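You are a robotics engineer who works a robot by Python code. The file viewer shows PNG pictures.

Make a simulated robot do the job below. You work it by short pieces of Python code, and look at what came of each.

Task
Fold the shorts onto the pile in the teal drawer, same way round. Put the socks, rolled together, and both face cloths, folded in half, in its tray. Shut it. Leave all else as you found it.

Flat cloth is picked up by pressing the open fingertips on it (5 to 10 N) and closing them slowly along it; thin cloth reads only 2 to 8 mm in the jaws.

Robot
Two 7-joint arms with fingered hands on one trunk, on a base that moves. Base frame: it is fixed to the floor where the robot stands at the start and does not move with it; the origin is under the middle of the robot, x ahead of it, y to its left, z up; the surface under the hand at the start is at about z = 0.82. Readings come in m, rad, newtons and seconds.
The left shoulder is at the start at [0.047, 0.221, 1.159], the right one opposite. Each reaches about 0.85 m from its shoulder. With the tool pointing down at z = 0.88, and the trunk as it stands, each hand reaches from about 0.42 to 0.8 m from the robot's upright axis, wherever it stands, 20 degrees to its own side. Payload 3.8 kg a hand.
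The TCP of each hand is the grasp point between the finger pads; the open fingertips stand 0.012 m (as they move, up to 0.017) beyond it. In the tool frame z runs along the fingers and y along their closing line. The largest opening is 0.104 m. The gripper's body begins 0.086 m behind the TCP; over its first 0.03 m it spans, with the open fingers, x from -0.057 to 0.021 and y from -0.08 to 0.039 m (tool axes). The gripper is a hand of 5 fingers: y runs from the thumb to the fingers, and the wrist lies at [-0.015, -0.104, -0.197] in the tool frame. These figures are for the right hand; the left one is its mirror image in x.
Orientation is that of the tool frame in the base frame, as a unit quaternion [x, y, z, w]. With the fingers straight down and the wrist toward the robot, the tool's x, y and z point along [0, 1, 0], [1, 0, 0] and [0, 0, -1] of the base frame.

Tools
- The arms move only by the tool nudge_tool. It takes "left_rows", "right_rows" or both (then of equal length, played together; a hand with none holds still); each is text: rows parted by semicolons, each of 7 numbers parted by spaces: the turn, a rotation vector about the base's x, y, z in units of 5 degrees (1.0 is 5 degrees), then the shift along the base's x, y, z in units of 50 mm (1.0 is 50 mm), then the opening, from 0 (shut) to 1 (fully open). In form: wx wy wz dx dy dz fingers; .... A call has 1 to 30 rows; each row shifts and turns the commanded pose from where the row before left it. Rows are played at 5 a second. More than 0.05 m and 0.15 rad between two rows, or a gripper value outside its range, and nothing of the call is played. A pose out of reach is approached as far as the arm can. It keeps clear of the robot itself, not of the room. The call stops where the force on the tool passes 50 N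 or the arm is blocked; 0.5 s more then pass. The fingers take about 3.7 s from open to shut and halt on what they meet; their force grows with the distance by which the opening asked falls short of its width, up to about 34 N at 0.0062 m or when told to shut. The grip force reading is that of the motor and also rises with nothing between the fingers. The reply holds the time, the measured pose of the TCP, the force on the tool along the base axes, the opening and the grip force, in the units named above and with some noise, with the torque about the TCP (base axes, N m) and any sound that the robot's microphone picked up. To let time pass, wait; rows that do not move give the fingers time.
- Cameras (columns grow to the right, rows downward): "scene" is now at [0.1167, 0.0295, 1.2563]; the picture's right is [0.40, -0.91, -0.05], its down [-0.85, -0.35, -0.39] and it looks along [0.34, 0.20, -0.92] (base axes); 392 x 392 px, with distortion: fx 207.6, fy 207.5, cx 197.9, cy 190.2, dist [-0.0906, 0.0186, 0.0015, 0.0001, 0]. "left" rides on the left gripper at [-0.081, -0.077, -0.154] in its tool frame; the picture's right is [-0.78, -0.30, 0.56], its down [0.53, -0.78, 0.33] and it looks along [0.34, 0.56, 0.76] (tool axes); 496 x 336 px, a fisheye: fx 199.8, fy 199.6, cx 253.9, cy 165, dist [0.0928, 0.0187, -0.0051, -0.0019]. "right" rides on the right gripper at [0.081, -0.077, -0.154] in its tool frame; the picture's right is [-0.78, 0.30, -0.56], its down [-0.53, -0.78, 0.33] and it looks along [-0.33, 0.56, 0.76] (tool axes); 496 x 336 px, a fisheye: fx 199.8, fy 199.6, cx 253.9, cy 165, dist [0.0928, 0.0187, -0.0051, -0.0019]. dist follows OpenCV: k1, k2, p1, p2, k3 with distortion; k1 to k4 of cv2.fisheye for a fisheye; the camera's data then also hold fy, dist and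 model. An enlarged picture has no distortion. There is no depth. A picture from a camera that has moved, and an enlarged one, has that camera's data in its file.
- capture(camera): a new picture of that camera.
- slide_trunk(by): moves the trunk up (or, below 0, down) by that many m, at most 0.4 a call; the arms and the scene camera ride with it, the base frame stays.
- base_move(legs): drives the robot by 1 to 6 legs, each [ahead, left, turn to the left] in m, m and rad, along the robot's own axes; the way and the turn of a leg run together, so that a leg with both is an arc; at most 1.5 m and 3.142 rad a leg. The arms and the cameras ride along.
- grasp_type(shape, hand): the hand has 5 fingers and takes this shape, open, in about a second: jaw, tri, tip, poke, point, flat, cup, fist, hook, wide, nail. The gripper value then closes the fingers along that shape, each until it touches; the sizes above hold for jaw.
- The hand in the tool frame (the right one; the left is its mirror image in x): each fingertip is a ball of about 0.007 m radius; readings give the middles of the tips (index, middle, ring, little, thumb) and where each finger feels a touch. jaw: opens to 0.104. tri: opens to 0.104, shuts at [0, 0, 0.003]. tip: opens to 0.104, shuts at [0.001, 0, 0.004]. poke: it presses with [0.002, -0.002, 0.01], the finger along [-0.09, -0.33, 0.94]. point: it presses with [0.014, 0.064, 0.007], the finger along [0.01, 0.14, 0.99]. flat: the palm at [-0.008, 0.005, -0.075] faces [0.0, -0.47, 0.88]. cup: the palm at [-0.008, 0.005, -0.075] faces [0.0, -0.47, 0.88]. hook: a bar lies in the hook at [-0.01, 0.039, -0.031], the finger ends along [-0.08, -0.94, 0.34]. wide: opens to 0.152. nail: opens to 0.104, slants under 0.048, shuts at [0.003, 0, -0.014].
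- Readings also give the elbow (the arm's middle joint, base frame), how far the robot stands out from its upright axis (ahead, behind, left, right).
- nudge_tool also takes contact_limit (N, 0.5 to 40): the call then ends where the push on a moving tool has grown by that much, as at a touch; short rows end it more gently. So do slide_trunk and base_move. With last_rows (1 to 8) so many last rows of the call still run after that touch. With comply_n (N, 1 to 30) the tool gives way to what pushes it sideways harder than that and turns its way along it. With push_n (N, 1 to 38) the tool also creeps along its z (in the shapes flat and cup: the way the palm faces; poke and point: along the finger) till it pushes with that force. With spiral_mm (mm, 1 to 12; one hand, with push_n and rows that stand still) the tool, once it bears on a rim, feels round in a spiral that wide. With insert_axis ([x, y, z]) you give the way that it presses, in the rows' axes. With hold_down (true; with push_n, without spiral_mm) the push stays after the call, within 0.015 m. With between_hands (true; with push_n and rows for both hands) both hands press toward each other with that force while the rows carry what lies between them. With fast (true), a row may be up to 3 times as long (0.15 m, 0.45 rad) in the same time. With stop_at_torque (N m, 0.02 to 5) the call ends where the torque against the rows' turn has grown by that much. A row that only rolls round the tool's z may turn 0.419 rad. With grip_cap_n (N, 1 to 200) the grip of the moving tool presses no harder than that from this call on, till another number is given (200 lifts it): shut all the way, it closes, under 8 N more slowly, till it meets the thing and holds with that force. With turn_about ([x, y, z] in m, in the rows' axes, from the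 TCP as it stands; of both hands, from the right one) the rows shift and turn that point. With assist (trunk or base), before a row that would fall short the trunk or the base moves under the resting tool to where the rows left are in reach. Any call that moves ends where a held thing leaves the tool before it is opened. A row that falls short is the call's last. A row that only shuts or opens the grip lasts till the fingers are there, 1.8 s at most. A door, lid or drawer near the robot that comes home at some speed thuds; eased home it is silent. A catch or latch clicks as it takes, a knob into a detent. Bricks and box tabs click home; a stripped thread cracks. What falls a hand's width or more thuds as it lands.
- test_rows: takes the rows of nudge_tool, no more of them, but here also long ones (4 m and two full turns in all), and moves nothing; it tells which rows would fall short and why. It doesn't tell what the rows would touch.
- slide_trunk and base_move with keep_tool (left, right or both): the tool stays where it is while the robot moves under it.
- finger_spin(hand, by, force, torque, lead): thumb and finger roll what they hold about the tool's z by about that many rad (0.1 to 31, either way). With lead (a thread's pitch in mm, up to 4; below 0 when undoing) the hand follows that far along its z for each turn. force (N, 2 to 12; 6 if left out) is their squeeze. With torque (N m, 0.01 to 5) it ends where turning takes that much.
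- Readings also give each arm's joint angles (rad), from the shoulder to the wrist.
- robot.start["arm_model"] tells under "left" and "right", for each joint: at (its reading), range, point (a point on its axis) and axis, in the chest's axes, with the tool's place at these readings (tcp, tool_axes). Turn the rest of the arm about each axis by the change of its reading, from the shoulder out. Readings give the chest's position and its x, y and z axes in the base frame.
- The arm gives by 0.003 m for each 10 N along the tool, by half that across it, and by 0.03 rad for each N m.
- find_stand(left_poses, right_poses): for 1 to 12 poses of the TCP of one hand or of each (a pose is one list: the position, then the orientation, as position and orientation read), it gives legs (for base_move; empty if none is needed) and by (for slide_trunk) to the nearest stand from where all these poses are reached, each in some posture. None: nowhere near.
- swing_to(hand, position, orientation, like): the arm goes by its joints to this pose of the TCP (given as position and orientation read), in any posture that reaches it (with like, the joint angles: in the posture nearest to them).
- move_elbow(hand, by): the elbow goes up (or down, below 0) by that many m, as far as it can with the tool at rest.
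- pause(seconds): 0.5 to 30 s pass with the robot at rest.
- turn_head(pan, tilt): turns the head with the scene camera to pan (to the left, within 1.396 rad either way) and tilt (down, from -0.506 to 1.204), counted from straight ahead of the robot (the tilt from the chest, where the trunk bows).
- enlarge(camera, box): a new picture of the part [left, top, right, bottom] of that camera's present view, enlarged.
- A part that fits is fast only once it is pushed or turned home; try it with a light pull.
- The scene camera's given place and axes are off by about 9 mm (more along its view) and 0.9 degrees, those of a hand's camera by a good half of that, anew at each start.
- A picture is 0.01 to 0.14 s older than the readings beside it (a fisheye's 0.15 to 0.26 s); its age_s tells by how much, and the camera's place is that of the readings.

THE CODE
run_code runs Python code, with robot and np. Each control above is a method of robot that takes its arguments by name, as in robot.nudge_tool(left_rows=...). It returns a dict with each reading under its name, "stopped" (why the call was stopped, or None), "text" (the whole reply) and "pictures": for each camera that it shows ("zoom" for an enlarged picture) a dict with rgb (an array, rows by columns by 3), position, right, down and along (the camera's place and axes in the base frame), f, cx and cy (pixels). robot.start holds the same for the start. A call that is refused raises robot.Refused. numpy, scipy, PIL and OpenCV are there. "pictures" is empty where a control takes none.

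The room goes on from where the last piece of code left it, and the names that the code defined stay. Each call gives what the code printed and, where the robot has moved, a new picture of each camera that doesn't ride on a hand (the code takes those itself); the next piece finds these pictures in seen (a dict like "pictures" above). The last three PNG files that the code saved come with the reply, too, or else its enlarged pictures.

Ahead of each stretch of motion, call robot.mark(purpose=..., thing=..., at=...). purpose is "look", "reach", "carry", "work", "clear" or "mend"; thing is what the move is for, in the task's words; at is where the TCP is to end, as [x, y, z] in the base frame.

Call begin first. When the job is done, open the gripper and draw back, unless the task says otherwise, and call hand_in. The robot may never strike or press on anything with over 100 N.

Request:
begin()

```text
The code runs in /workdir/runs/start0.
time_s: 0.0
left_position: [0.3343, 0.3635, 0.8385]
left_orientation: [0.71, 0.704, -0.002, 0.001]
left_wrist_force: [0.0, 0.0, 0.0]
left_ft_torque: [0.0, 0.0, 0.0]
left_grip_width: 0.1036
left_gripper_force: 0.1
left_shape: jaw
left_fingertips: [[-0.006, 0.0584, 0.0033], [0.011, 0.0591, 0.0038], [0.0279, 0.0604, -0.0009], [0.0434, 0.0569, -0.0201], [0.0009, -0.0594, 0.0023]]
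left_joint angles: [-0.49, 0.438, 0.588, 2.436, 0.724, -1.309, -0.009]
left_elbow: [-0.0821, 0.3601, 0.934]
right_position: [0.5894, -0.0653, 0.8716]
right_orientation: [0.705, 0.709, -0.001, -0.004]
right_wrist_force: [0.0, 0.0, 0.0]
right_ft_torque: [0.0, 0.0, 0.0]
right_grip_width: 0.1036
right_gripper_force: 0.1
right_shape: jaw
right_fingertips: [[0.0059, 0.0587, 0.0026], [-0.0108, 0.0593, 0.0042], [-0.0281, 0.0584, -0.0001], [-0.0432, 0.0565, -0.0193], [-0.0003, -0.0588, 0.0014]]
right_joint angles: [1.168, 0.506, -1.15, 1.627, 0.585, -1.363, 0.998]
right_elbow: [0.284, -0.339, 1.0329]
trunk travel left (down, up): [-0.236, 0.221]
robot x, y, heading: [0.0001, 0.0012, 0.001]
stands out: [0.67, 0.32, 0.43, 0.42]
chest position: [0.0076, 0.0001, 1.1634]
chest axes: [[0.9917, 0.0, -0.1285], [0.0, 1.0, -0.0001], [0.1285, 0.0001, 0.9917]]
head pan, tilt: [0.417, 1.051]
at 0 s; pictures: scene
```

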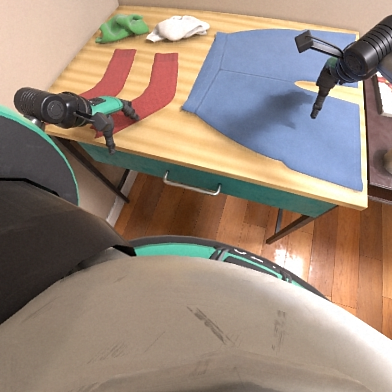

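```python
from PIL import Image
import cv2, json
print(robot.start.keys())
def save(p,name,scale=1):
    im=Image.fromarray(p['rgb'])
    if scale!=1: im=im.resize((im.width*scale,im.height*scale),Image.LANCZOS)
    im.save(name)
s=robot.capture(camera='scene'); print(s['text'])
p=s['pictures']['scene']; print({k:v for k,v in p.items() if k!='rgb'})
save(p,'a.png',3)
l=robot.capture(camera='left')['pictures']['left']; save(l,'l.png',2)
r=robot.capture(camera='right')['pictures']['right']; save(r,'r.png',2)
print({k:v for k,v in l.items() if k!='rgb'})
print(robot.start['arm_model'])
```

```text
dict_keys(['stopped', 'text', 'time_s', 'left_position', 'left_orientation', 'left_wrist_force', 'left_ft_torque', 'left_grip_width', 'left_gripper_force', 'left_shape', 'left_fingertips', 'left_joint angles', 'left_elbow', 'right_position', 'right_orientation', 'right_wrist_force', 'right_ft_torque', 'right_grip_width', 'right_gripper_force', 'right_shape', 'right_fingertips', 'right_joint angles', 'right_elbow', 'trunk travel left (down, up)', 'robot x, y, heading', 'stands out', 'chest position', 'chest axes', 'head pan, tilt', 'pictures', 'arm_model'])
taken
{'position': array([0.1167, 0.0295, 1.2563]), 'right': array([ 0.4019, -0.9142, -0.052 ]), 'down': array([-0.8508, -0.3518, -0.3903]), 'along': array([ 0.3385,  0.2011, -0.9192]), 'f': 207.6, 'cx': 197.9, 'cy': 190.2, 'fy': 207.5, 'dist': array([-0.0906,  0.0186,  0.0015,  0.0001,  0.    ]), 'model': 'radial', 'age_s': 0.127}
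{'position': array([0.257 , 0.2836, 0.9929]), 'right': array([-0.3034, -0.774 , -0.5558]), 'down': array([-0.7735,  0.5407, -0.3307]), 'along': array([ 0.5565,  0.3296, -0.7627]), 'f': 199.8, 'cx': 253.9, 'cy': 165.0, 'fy': 199.6, 'dist': array([ 0.0928,  0.0187, -0.0051, -0.0019]), 'model': 'fisheye', 'age_s': 0.221}
{'left': {'at': [-0.48956, 0.43738, 0.588, 2.43683, 0.72518, -1.30952, -0.00942], 'range': [[-1.15192, 2.96706], [-0.40143, 2.56563], [-2.56563, 2.56563], [0.03491, 2.51327], [-2.86234, 2.86234], [-2.00713, 2.00713], [-3.00197, 3.00197]], 'point': [[0.0398, 0.152, 0.0002], [0.0398, 0.221, 0.0002], [0.0024, 0.2582, -0.0698], [-0.0596, 0.3596, -0.2386], [0.0428, 0.3794, -0.2067], [0.2372, 0.38, -0.0974], [0.2756, 0.3796, -0.1368]], 'axis': [[0.0, -1.0, -0.0001], [0.8826, 0.0, -0.4701], [0.4259, -0.4237, 0.7995], [0.3238, -0.7537, -0.5719], [-0.8718, -0.0028, -0.4899], [-0.0015, -1.0, 0.0084], [-0.6984, 0.007, 0.7156]], 'slides': [False, False, False, False, False, False, False], 'tcp': [0.3657, 0.3636, -0.2798], 'tool_axes': [[0.0082, 1.0, -0.0018], [0.9919, -0.0079, 0.1272], [0.1271, -0.0029, -0.9919]]}, 'right': {'at': [1.1671, 0.50562, -1.1493, 1.62717, 0.58434, -1.3631, 0.99763], 'range': [[-1.15192, 2.96706], [-0.40143, 2.56563], [-2.56563, 2.56563], [0.03491, 2.51327], [-2.86234, 2.86234], [-2.00713, 2.00713], [-3.00197, 3.00197]], 'point': [[0.0398, -0.1521, 0.0002], [0.0398, -0.2212, 0.0002], [0.1103, -0.2636, -0.0299], [0.2915, -0.339, -0.0941], [0.3709, -0.2655, -0.0806], [0.487, -0.0816, -0.0312], [0.5252, -0.0813, -0.0708]], 'axis': [[0.0, -1.0, -0.0001], [-0.3926, 0.0, -0.9197], [0.8046, -0.4844, -0.3435], [0.176, -0.3579, 0.917], [0.5209, 0.8243, 0.2218], [0.6076, -0.5405, 0.582], [0.6941, 0.0052, -0.7198]], 'slides': [False, False, False, False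, False, False, False], 'tcp': [0.6145, -0.0655, -0.2143], 'tool_axes': [[-0.0051, 1.0, 0.0023], [0.9926, 0.0048, 0.1212], [0.1212, 0.0029, -0.9926]]}}
at 0 s; pictures: a.png, l.png, r.png
```

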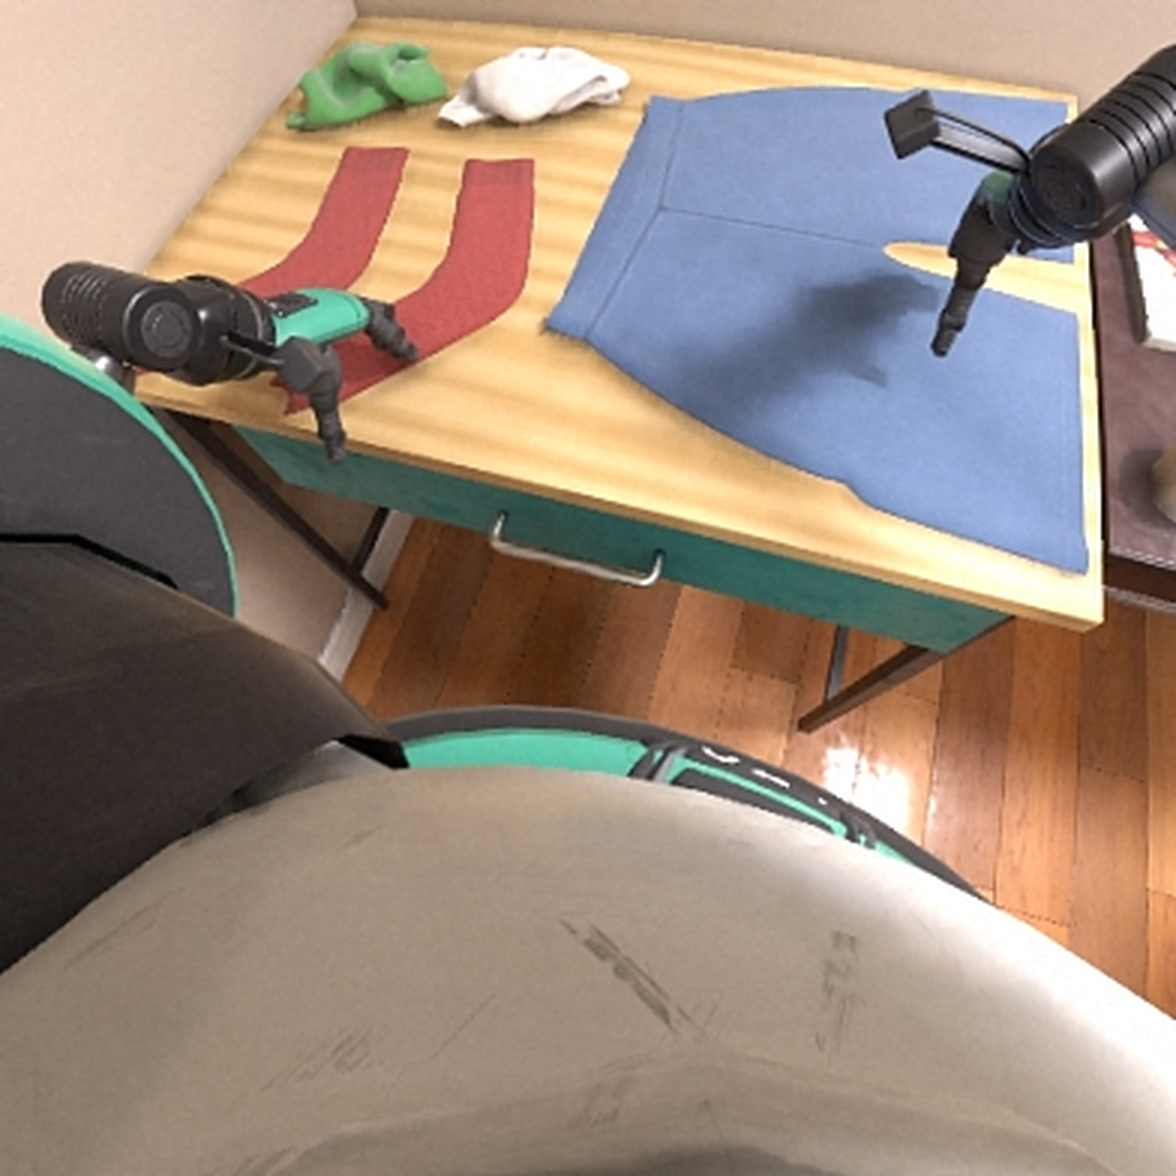

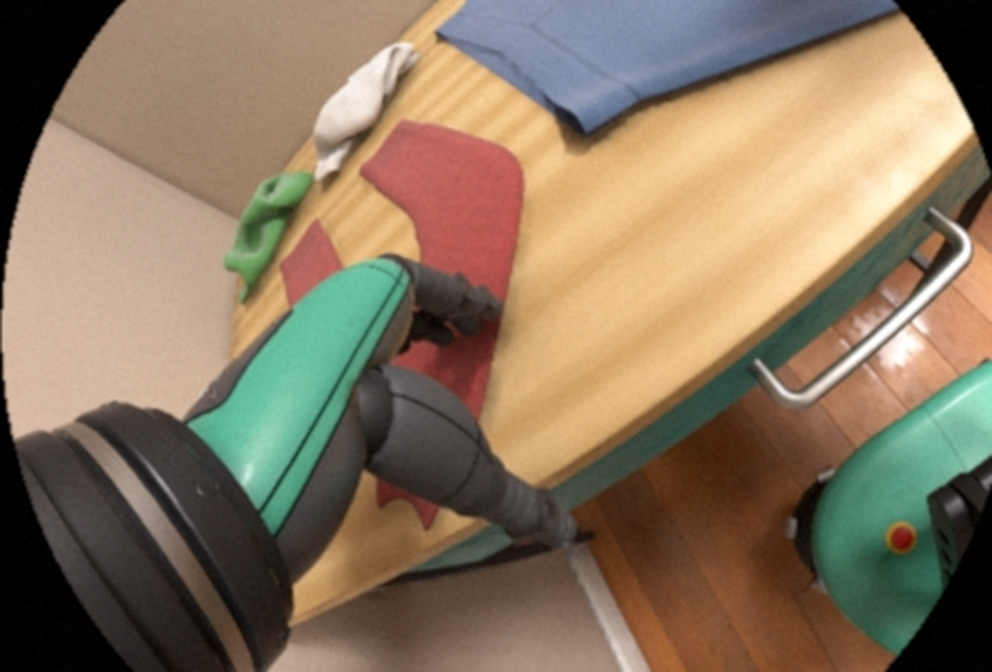

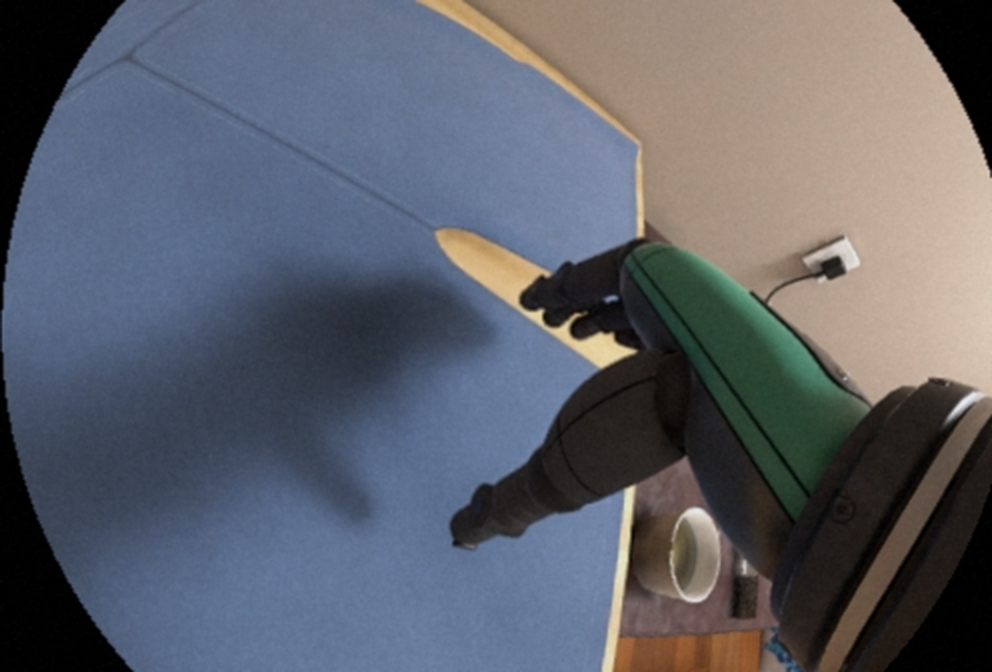

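```python
from scipy.spatial.transform import Rotation as Rot
from PIL import ImageDraw
def Kof(p): return np.array([[p['f'],0,p['cx']],[0,p.get('fy',p['f']),p['cy']],[0,0,1.]])
def ray(p,u,v):
    pt=np.array([[[u,v]]],float)
    m=p.get('model')
    if m=='fisheye':
        x=(u-p['cx'])/p['f']; y=(v-p['cy'])/p['fy']; td=np.hypot(x,y); k=p['dist']; t=td
        for _ in range(30):
            t=t-(t*(1+k[0]*t**2+k[1]*t**4+k[2]*t**6+k[3]*t**8)-td)/(1+3*k[0]*t**2+5*k[1]*t**4+7*k[2]*t**6+9*k[3]*t**8)
        d=np.array([np.sin(t)*x/max(td,1e-9),np.sin(t)*y/max(td,1e-9),np.cos(t)])
    elif m=='radial':
        x,y=cv2.undistortPointsIter(pt,Kof(p),np.array(p['dist']),None,None,(3,100,1e-9))[0,0]; d=np.array([x,y,1])
    else:
        d=np.array([(u-p['cx'])/p['f'],(v-p['cy'])/p.get('fy',p['f']),1])
    d=d[0]*p['right']+d[1]*p['down']+d[2]*p['along']
    return d/np.linalg.norm(d)
def hit(p,u,v,z=0.82):
    d=ray(p,u,v); t=(z-p['position'][2])/d[2]; return p['position']+t*d
def proj(p,P):
    P=np.asarray(P,float); Q=P-p['position']
    x=Q@p['right']; y=Q@p['down']; z=Q@p['along']; m=p.get('model')
    if m=='fisheye':
        r=np.hypot(x,y); t=np.arctan2(r,z); k=p['dist']
        td=t*(1+k[0]*t**2+k[1]*t**4+k[2]*t**6+k[3]*t**8); td=np.where(t>1.45,9,td)
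        a=td*x/np.maximum(r,1e-9); b=td*y/np.maximum(r,1e-9)
    else:
        zz=np.maximum(z,1e-3); a=x/zz; b=y/zz
        if m=='radial':
            k=p['dist']; r2=a*a+b*b; s=1+k[0]*r2+k[1]*r2*r2+k[4]*r2**3
            a,b=a*s+2*k[2]*a*b+k[3]*(r2+2*a*a), b*s+k[2]*(r2+2*b*b)+2*k[3]*a*b
    return np.stack([a*p['f']+p['cx'],b*p.get('fy',p['f'])+p['cy']],-1)
def tri(*obs):
    A=np.zeros((3,3));b=np.zeros(3);rs=[]
    for p,u,v in obs:
        d=ray(p,u,v);M=np.eye(3)-np.outer(d,d);A+=M;b+=M@p['position'];rs.append((M,p['position']))
    X=np.linalg.solve(A,b); return X,[round(float(np.linalg.norm(M@(X-o))),4) for M,o in rs]
def ortho(p,name,z=0.82,xr=(0.2,1.1),yr=(-0.45,0.85),res=0.001,grid=0.1,marks=()):
    xs=np.arange(xr[1],xr[0],-res); ys=np.arange(yr[1],yr[0],-res)
    X,Y=np.meshgrid(xs,ys,indexing='ij')
    uv=proj(p,np.stack([X,Y,np.full_like(X,z)],-1)).astype(np.float32)
    im=cv2.remap(p['rgb'],uv[...,0],uv[...,1],cv2.INTER_CUBIC)
    I=Image.fromarray(im); D=ImageDraw.Draw(I,'RGBA')
    for x in np.arange(np.ceil(xr[0]/grid)*grid,xr[1],grid):
        r=(xr[1]-x)/res; D.line([(0,r),(I.width,r)],fill=(0,0,0,70)); D.text((2,r),'%.2f'%x,fill=(255,0,0,255))
    for y in np.arange(np.ceil(yr[0]/grid)*grid,yr[1],grid):
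        c=(yr[1]-y)/res; D.line([(c,0),(c,I.height)],fill=(0,0,0,70)); D.text((c+2,2),'%.2f'%y,fill=(255,0,0,255))
    for m in marks:
        c=(yr[1]-m[1])/res; r=(xr[1]-m[0])/res; D.ellipse([c-4,r-4,c+4,r+4],outline=(255,0,255,255),width=2)
    if name: I.save(name)
    return im
np.set_printoptions(precision=4,suppress=True)
p0,l0,r0=p,l,r
ortho(p,'o.png')
# triangulate
print('waist corner',tri((p,547/3,325/3),(l,587/2,133/2)))
print('crotch',tri((p,883/3,251/3),(r,436/2,232/2)))
print('seam',tri((p,661/3,208/3),(r,130/2,59/2)))
print('handle L root',tri((p,503/3,514/3),(l,757/2,366/2)))
print('handle R root',tri((p,660/3,553/3),(l,930/2,214/2)))
print('handle L c',tri((p,495/3,545/3),(l,795/2,402/2)))
print('handle R c',tri((p,650/3,582/3),(l,965/2,248/2)))
print('sock',tri((p,534/3,159/3),(l,403/2,122/2)),tri((p,466/3,160/3),(l,361/2,171/2)))
e=robot.enlarge(camera='scene',box=[80,0,220,140])['pictures']['zoom']; save(e,'z1.png'); print(e['rgb'].shape,{k:v for k,v in e.items() if k!='rgb'})
```

```text
waist corner (array([0.4749, 0.2569, 0.8293]), [0.0059, 0.0059])
crotch (array([0.6657, 0.0012, 0.8495]), [0.0015, 0.0015])
seam (array([0.6519, 0.2146, 0.8417]), [0.0026, 0.0026])
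handle L root (array([0.3225, 0.2488, 0.7356]), [0.0065, 0.0065])
handle R root (array([0.3402, 0.0954, 0.734 ]), [0.0077, 0.0077])
handle L c (array([0.2915, 0.2416, 0.7349]), [0.0059, 0.0059])
handle R c (array([0.3102, 0.0941, 0.7326]), [0.0082, 0.0082])
sock (array([0.7138, 0.3886, 0.8195]), [0.0032, 0.0032]) (array([0.6776, 0.4546, 0.8277]), [0.0035, 0.0035])
(392, 392, 3) {'position': array([0.1167, 0.0295, 1.2563]), 'right': array([ 0.4019, -0.9142, -0.052 ]), 'down': array([-0.8508, -0.3518, -0.3903]), 'along': array([ 0.3385,  0.2011, -0.9192]), 'f': 508.6, 'cx': 326.1, 'cy': 515.9, 'age_s': 0.127}
at 0 s; pictures: o.png, z1.png
```

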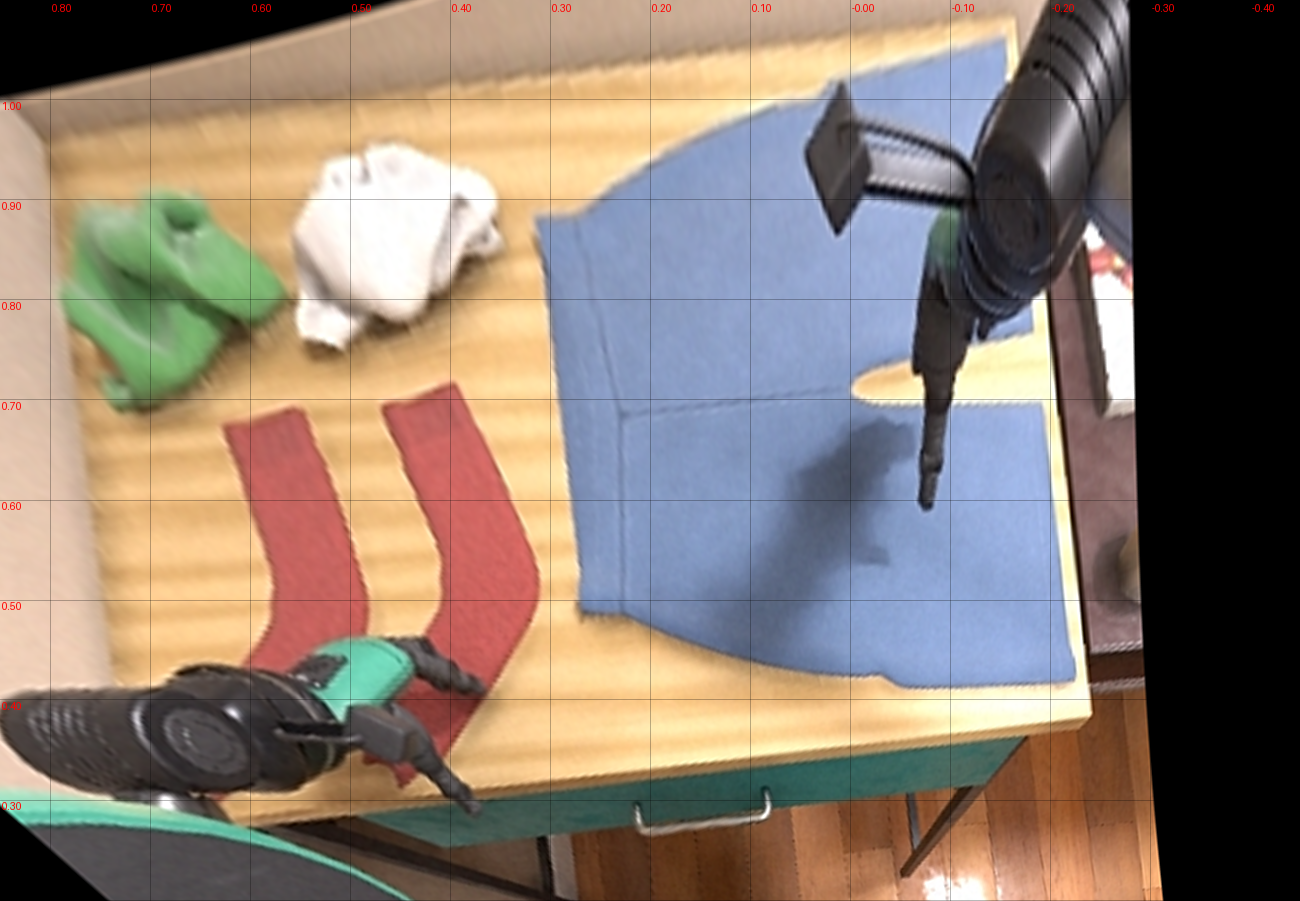

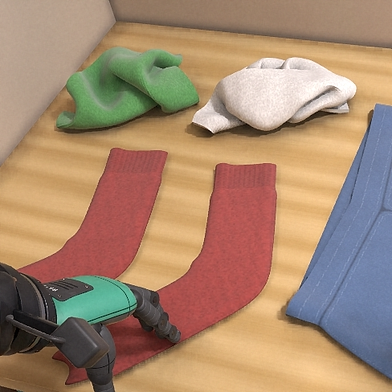

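```python
def zoom(box,name=None,cam='scene',scale=2):
    e=robot.enlarge(camera=cam,box=[int(b) for b in box])['pictures']['zoom']
    if name: save(e,name,scale)
    return e
zA=zoom([88,0,158,70],'z1.png'); zB=zoom([142,0,212,70],'z2.png'); zC=zoom([170,10,300,140],'z3.png')
```

```text
at 0 s; pictures: z1.png, z2.png, z3.png
```

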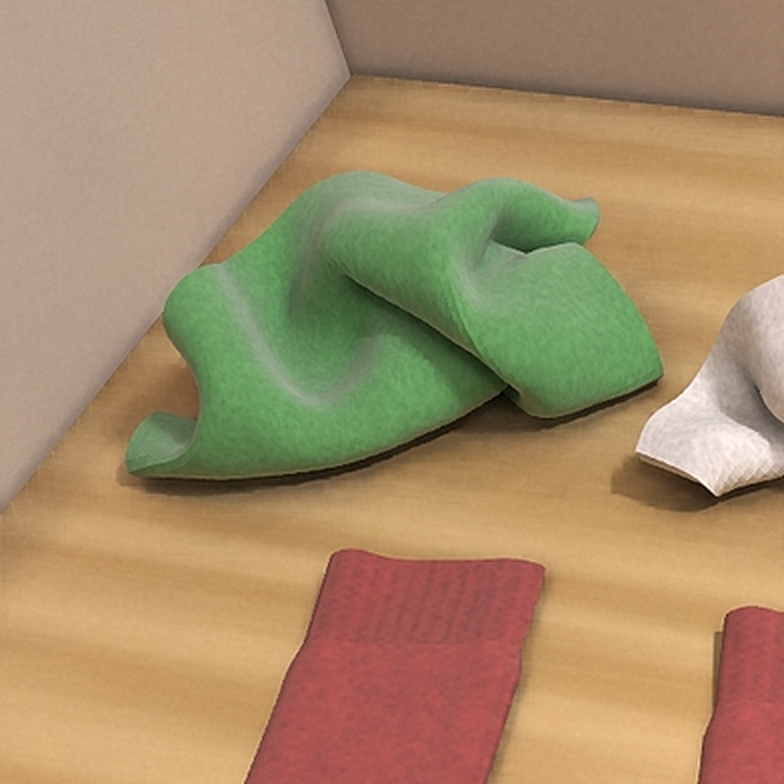

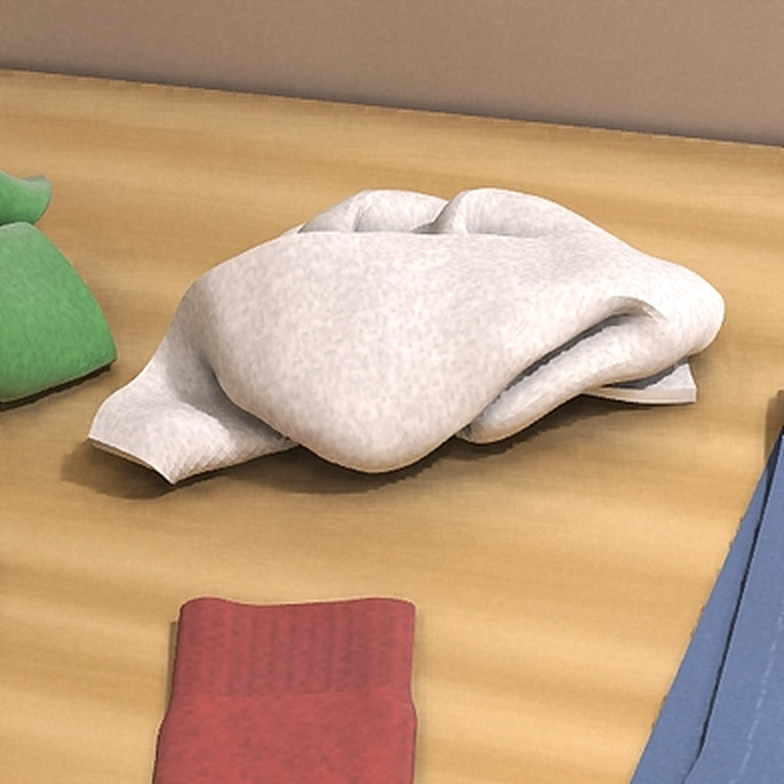

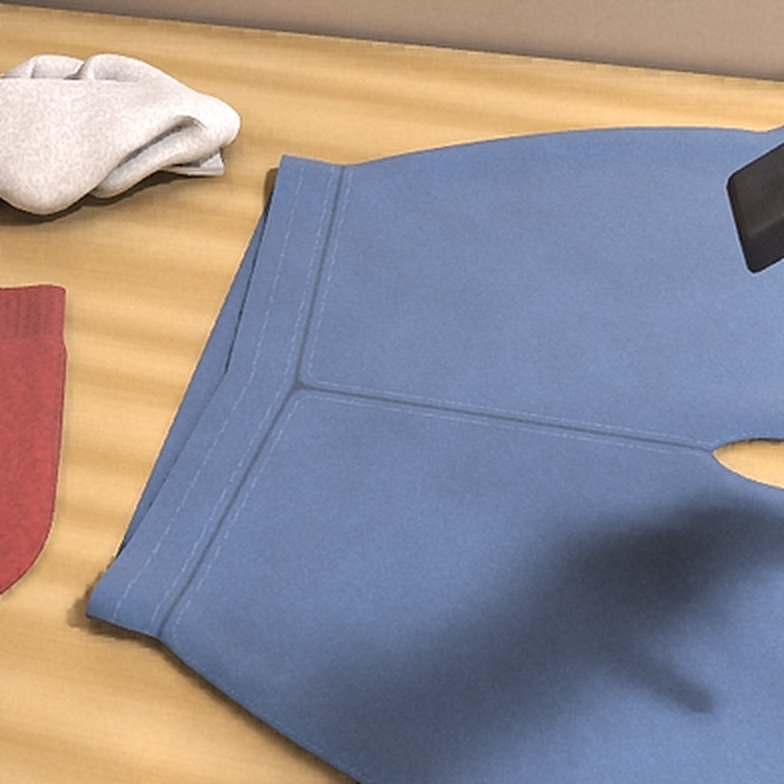

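```python
S=robot.start
def Rq(q): return Rot.from_quat(q).as_matrix()
def tips(st,h): return np.array(st[h+'_position'])+np.array(st[h+'_fingertips'])@Rq(st[h+'_orientation']).T
def mark_pts(pic,P,name,scale=2,rad=None):
    I=Image.fromarray(pic['rgb']).resize((pic['rgb'].shape[1]*scale,pic['rgb'].shape[0]*scale),Image.LANCZOS); D=ImageDraw.Draw(I)
    for X in P:
        u,v=(proj(pic,np.array(X))+0.5)*scale-0.5
        rr=4 if rad is None else rad/np.dot(np.array(X)-pic['position'],pic['along'])*pic['f']*scale
        D.ellipse([u-rr,v-rr,u+rr,v+rr],outline=(255,255,0))
    if name: I.save(name)
    return I
z1=zoom([90,95,160,165]); mark_pts(z1,tips(S,'left'),'z1.png',rad=0.007)
z2=zoom([285,60,355,130]); mark_pts(z2,tips(S,'right'),'z2.png',rad=0.007)
a=mark_pts(l0,tips(S,'left'),None,rad=0.007); b=mark_pts(r0,tips(S,'right'),None,rad=0.007)
I=Image.new('RGB',(a.width,a.height*2)); I.paste(a,(0,0)); I.paste(b,(0,a.height)); I.save('z3.png')
print(proj(z1,tips(S,'left'))*2,proj(z2,tips(S,'right'))*2)
```

```text
[[519.8763 308.5628]
 [465.0535 288.6698]
 [404.8198 252.6362]
 [314.5506 188.2904]
 [234.189  667.2129]] [[352.0528 334.877 ]
 [415.948  354.6066]
 [494.8996 359.3152]
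 [603.5573 312.468 ]
 [289.4774 666.6949]]
at 0 s; pictures: z1.png, z2.png, z3.png
```

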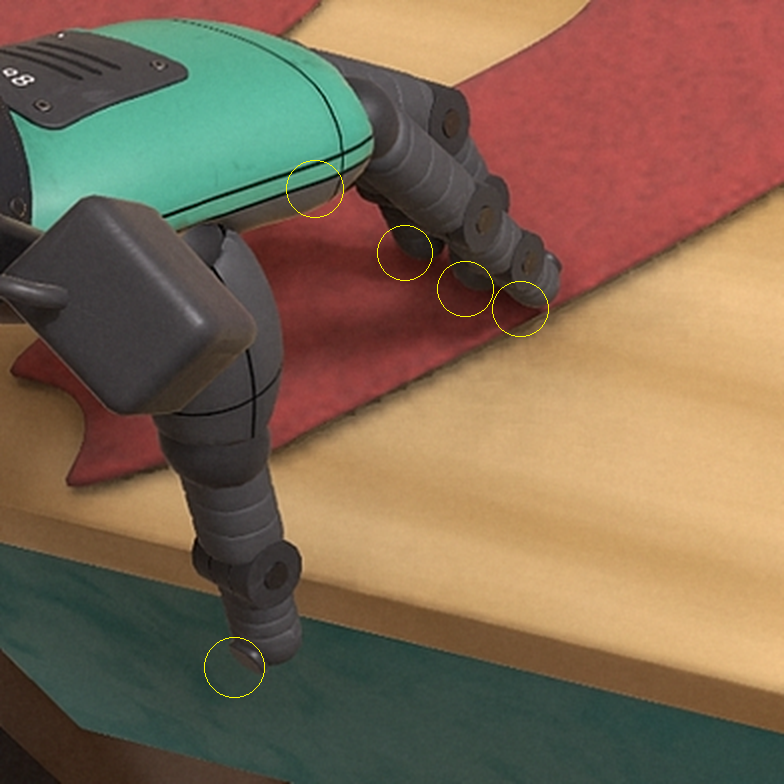

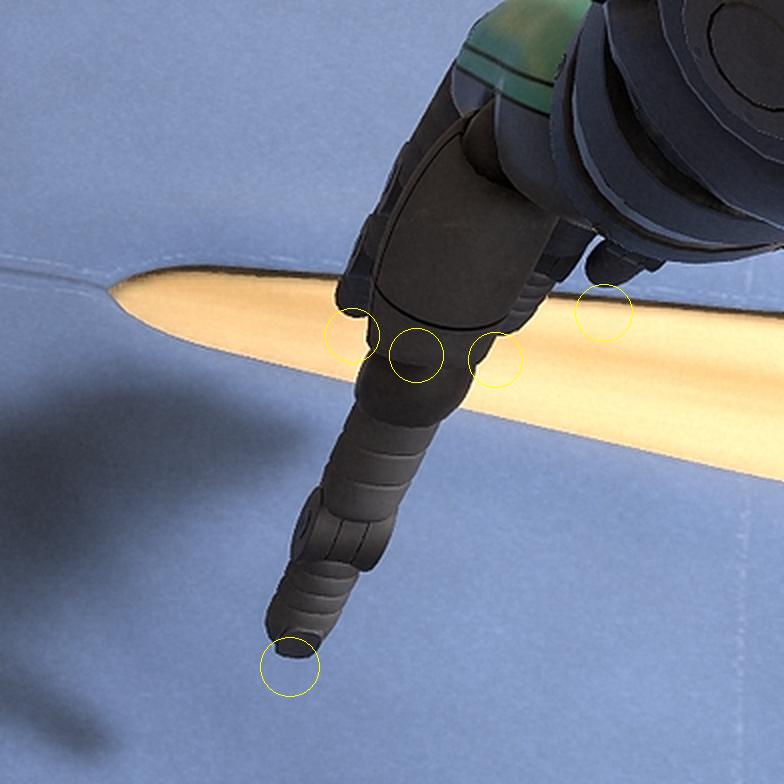

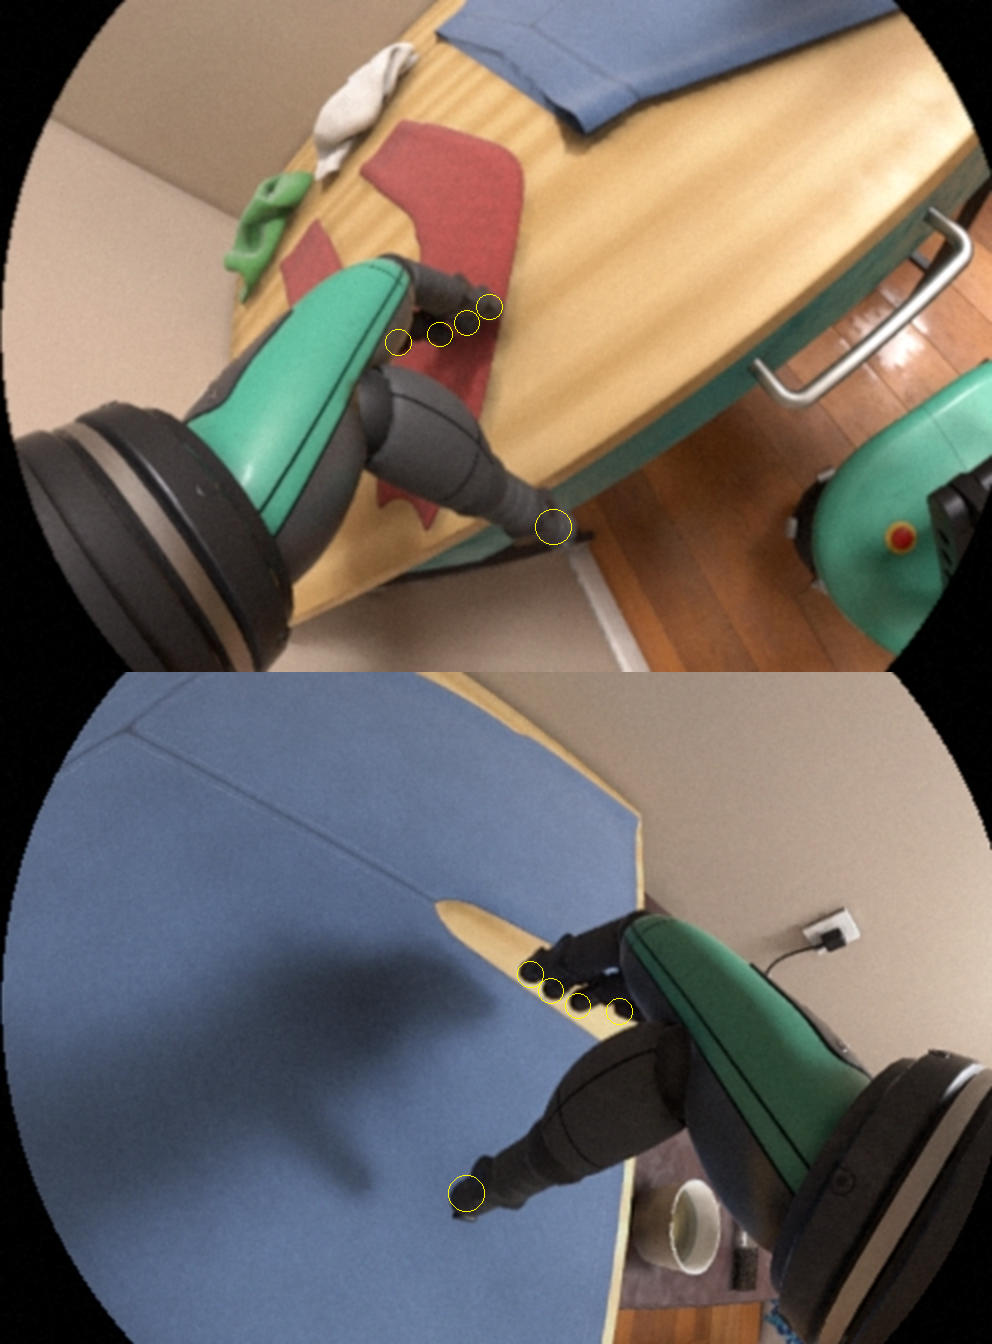

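```python
def sheet(items,name,cols=3,scale=1):
    ims=[Image.fromarray(i['rgb']) if isinstance(i,dict) else i for i in items]
    w=max(i.width for i in ims); h=max(i.height for i in ims)
    I=Image.new('RGB',(w*cols,h*((len(ims)+cols-1)//cols)))
    for k,i in enumerate(ims): I.paste(i,((k%cols)*w,(k//cols)*h))
    if scale!=1: I=I.resize((int(I.width*scale),int(I.height*scale)),Image.LANCZOS)
    I.save(name); return w,h
zs1=zoom([155,150,230,225]); zl1=zoom([365,90,495,220],cam='left')
zs2=zoom([140,40,230,130]); zl2=zoom([170,0,330,110],cam='left')
zs3=zoom([205,15,375,185]); zr3=zoom([30,0,340,200],cam='right')
for z in (zs1,zl1,zs2,zl2,zs3,zr3): print(z['rgb'].shape)
print(sheet([zs1,zl1],'z1.png',2,2),sheet([zs2,zl2],'z2.png',2,2),sheet([zs3,zr3],'z3.png',2,2))
```

```text
(392, 392, 3)
(496, 496, 3)
(392, 392, 3)
(496, 496, 3)
(392, 392, 3)
(496, 496, 3)
(496, 496) (496, 496) (496, 496)
at 0 s; pictures: z1.png, z2.png, z3.png
```

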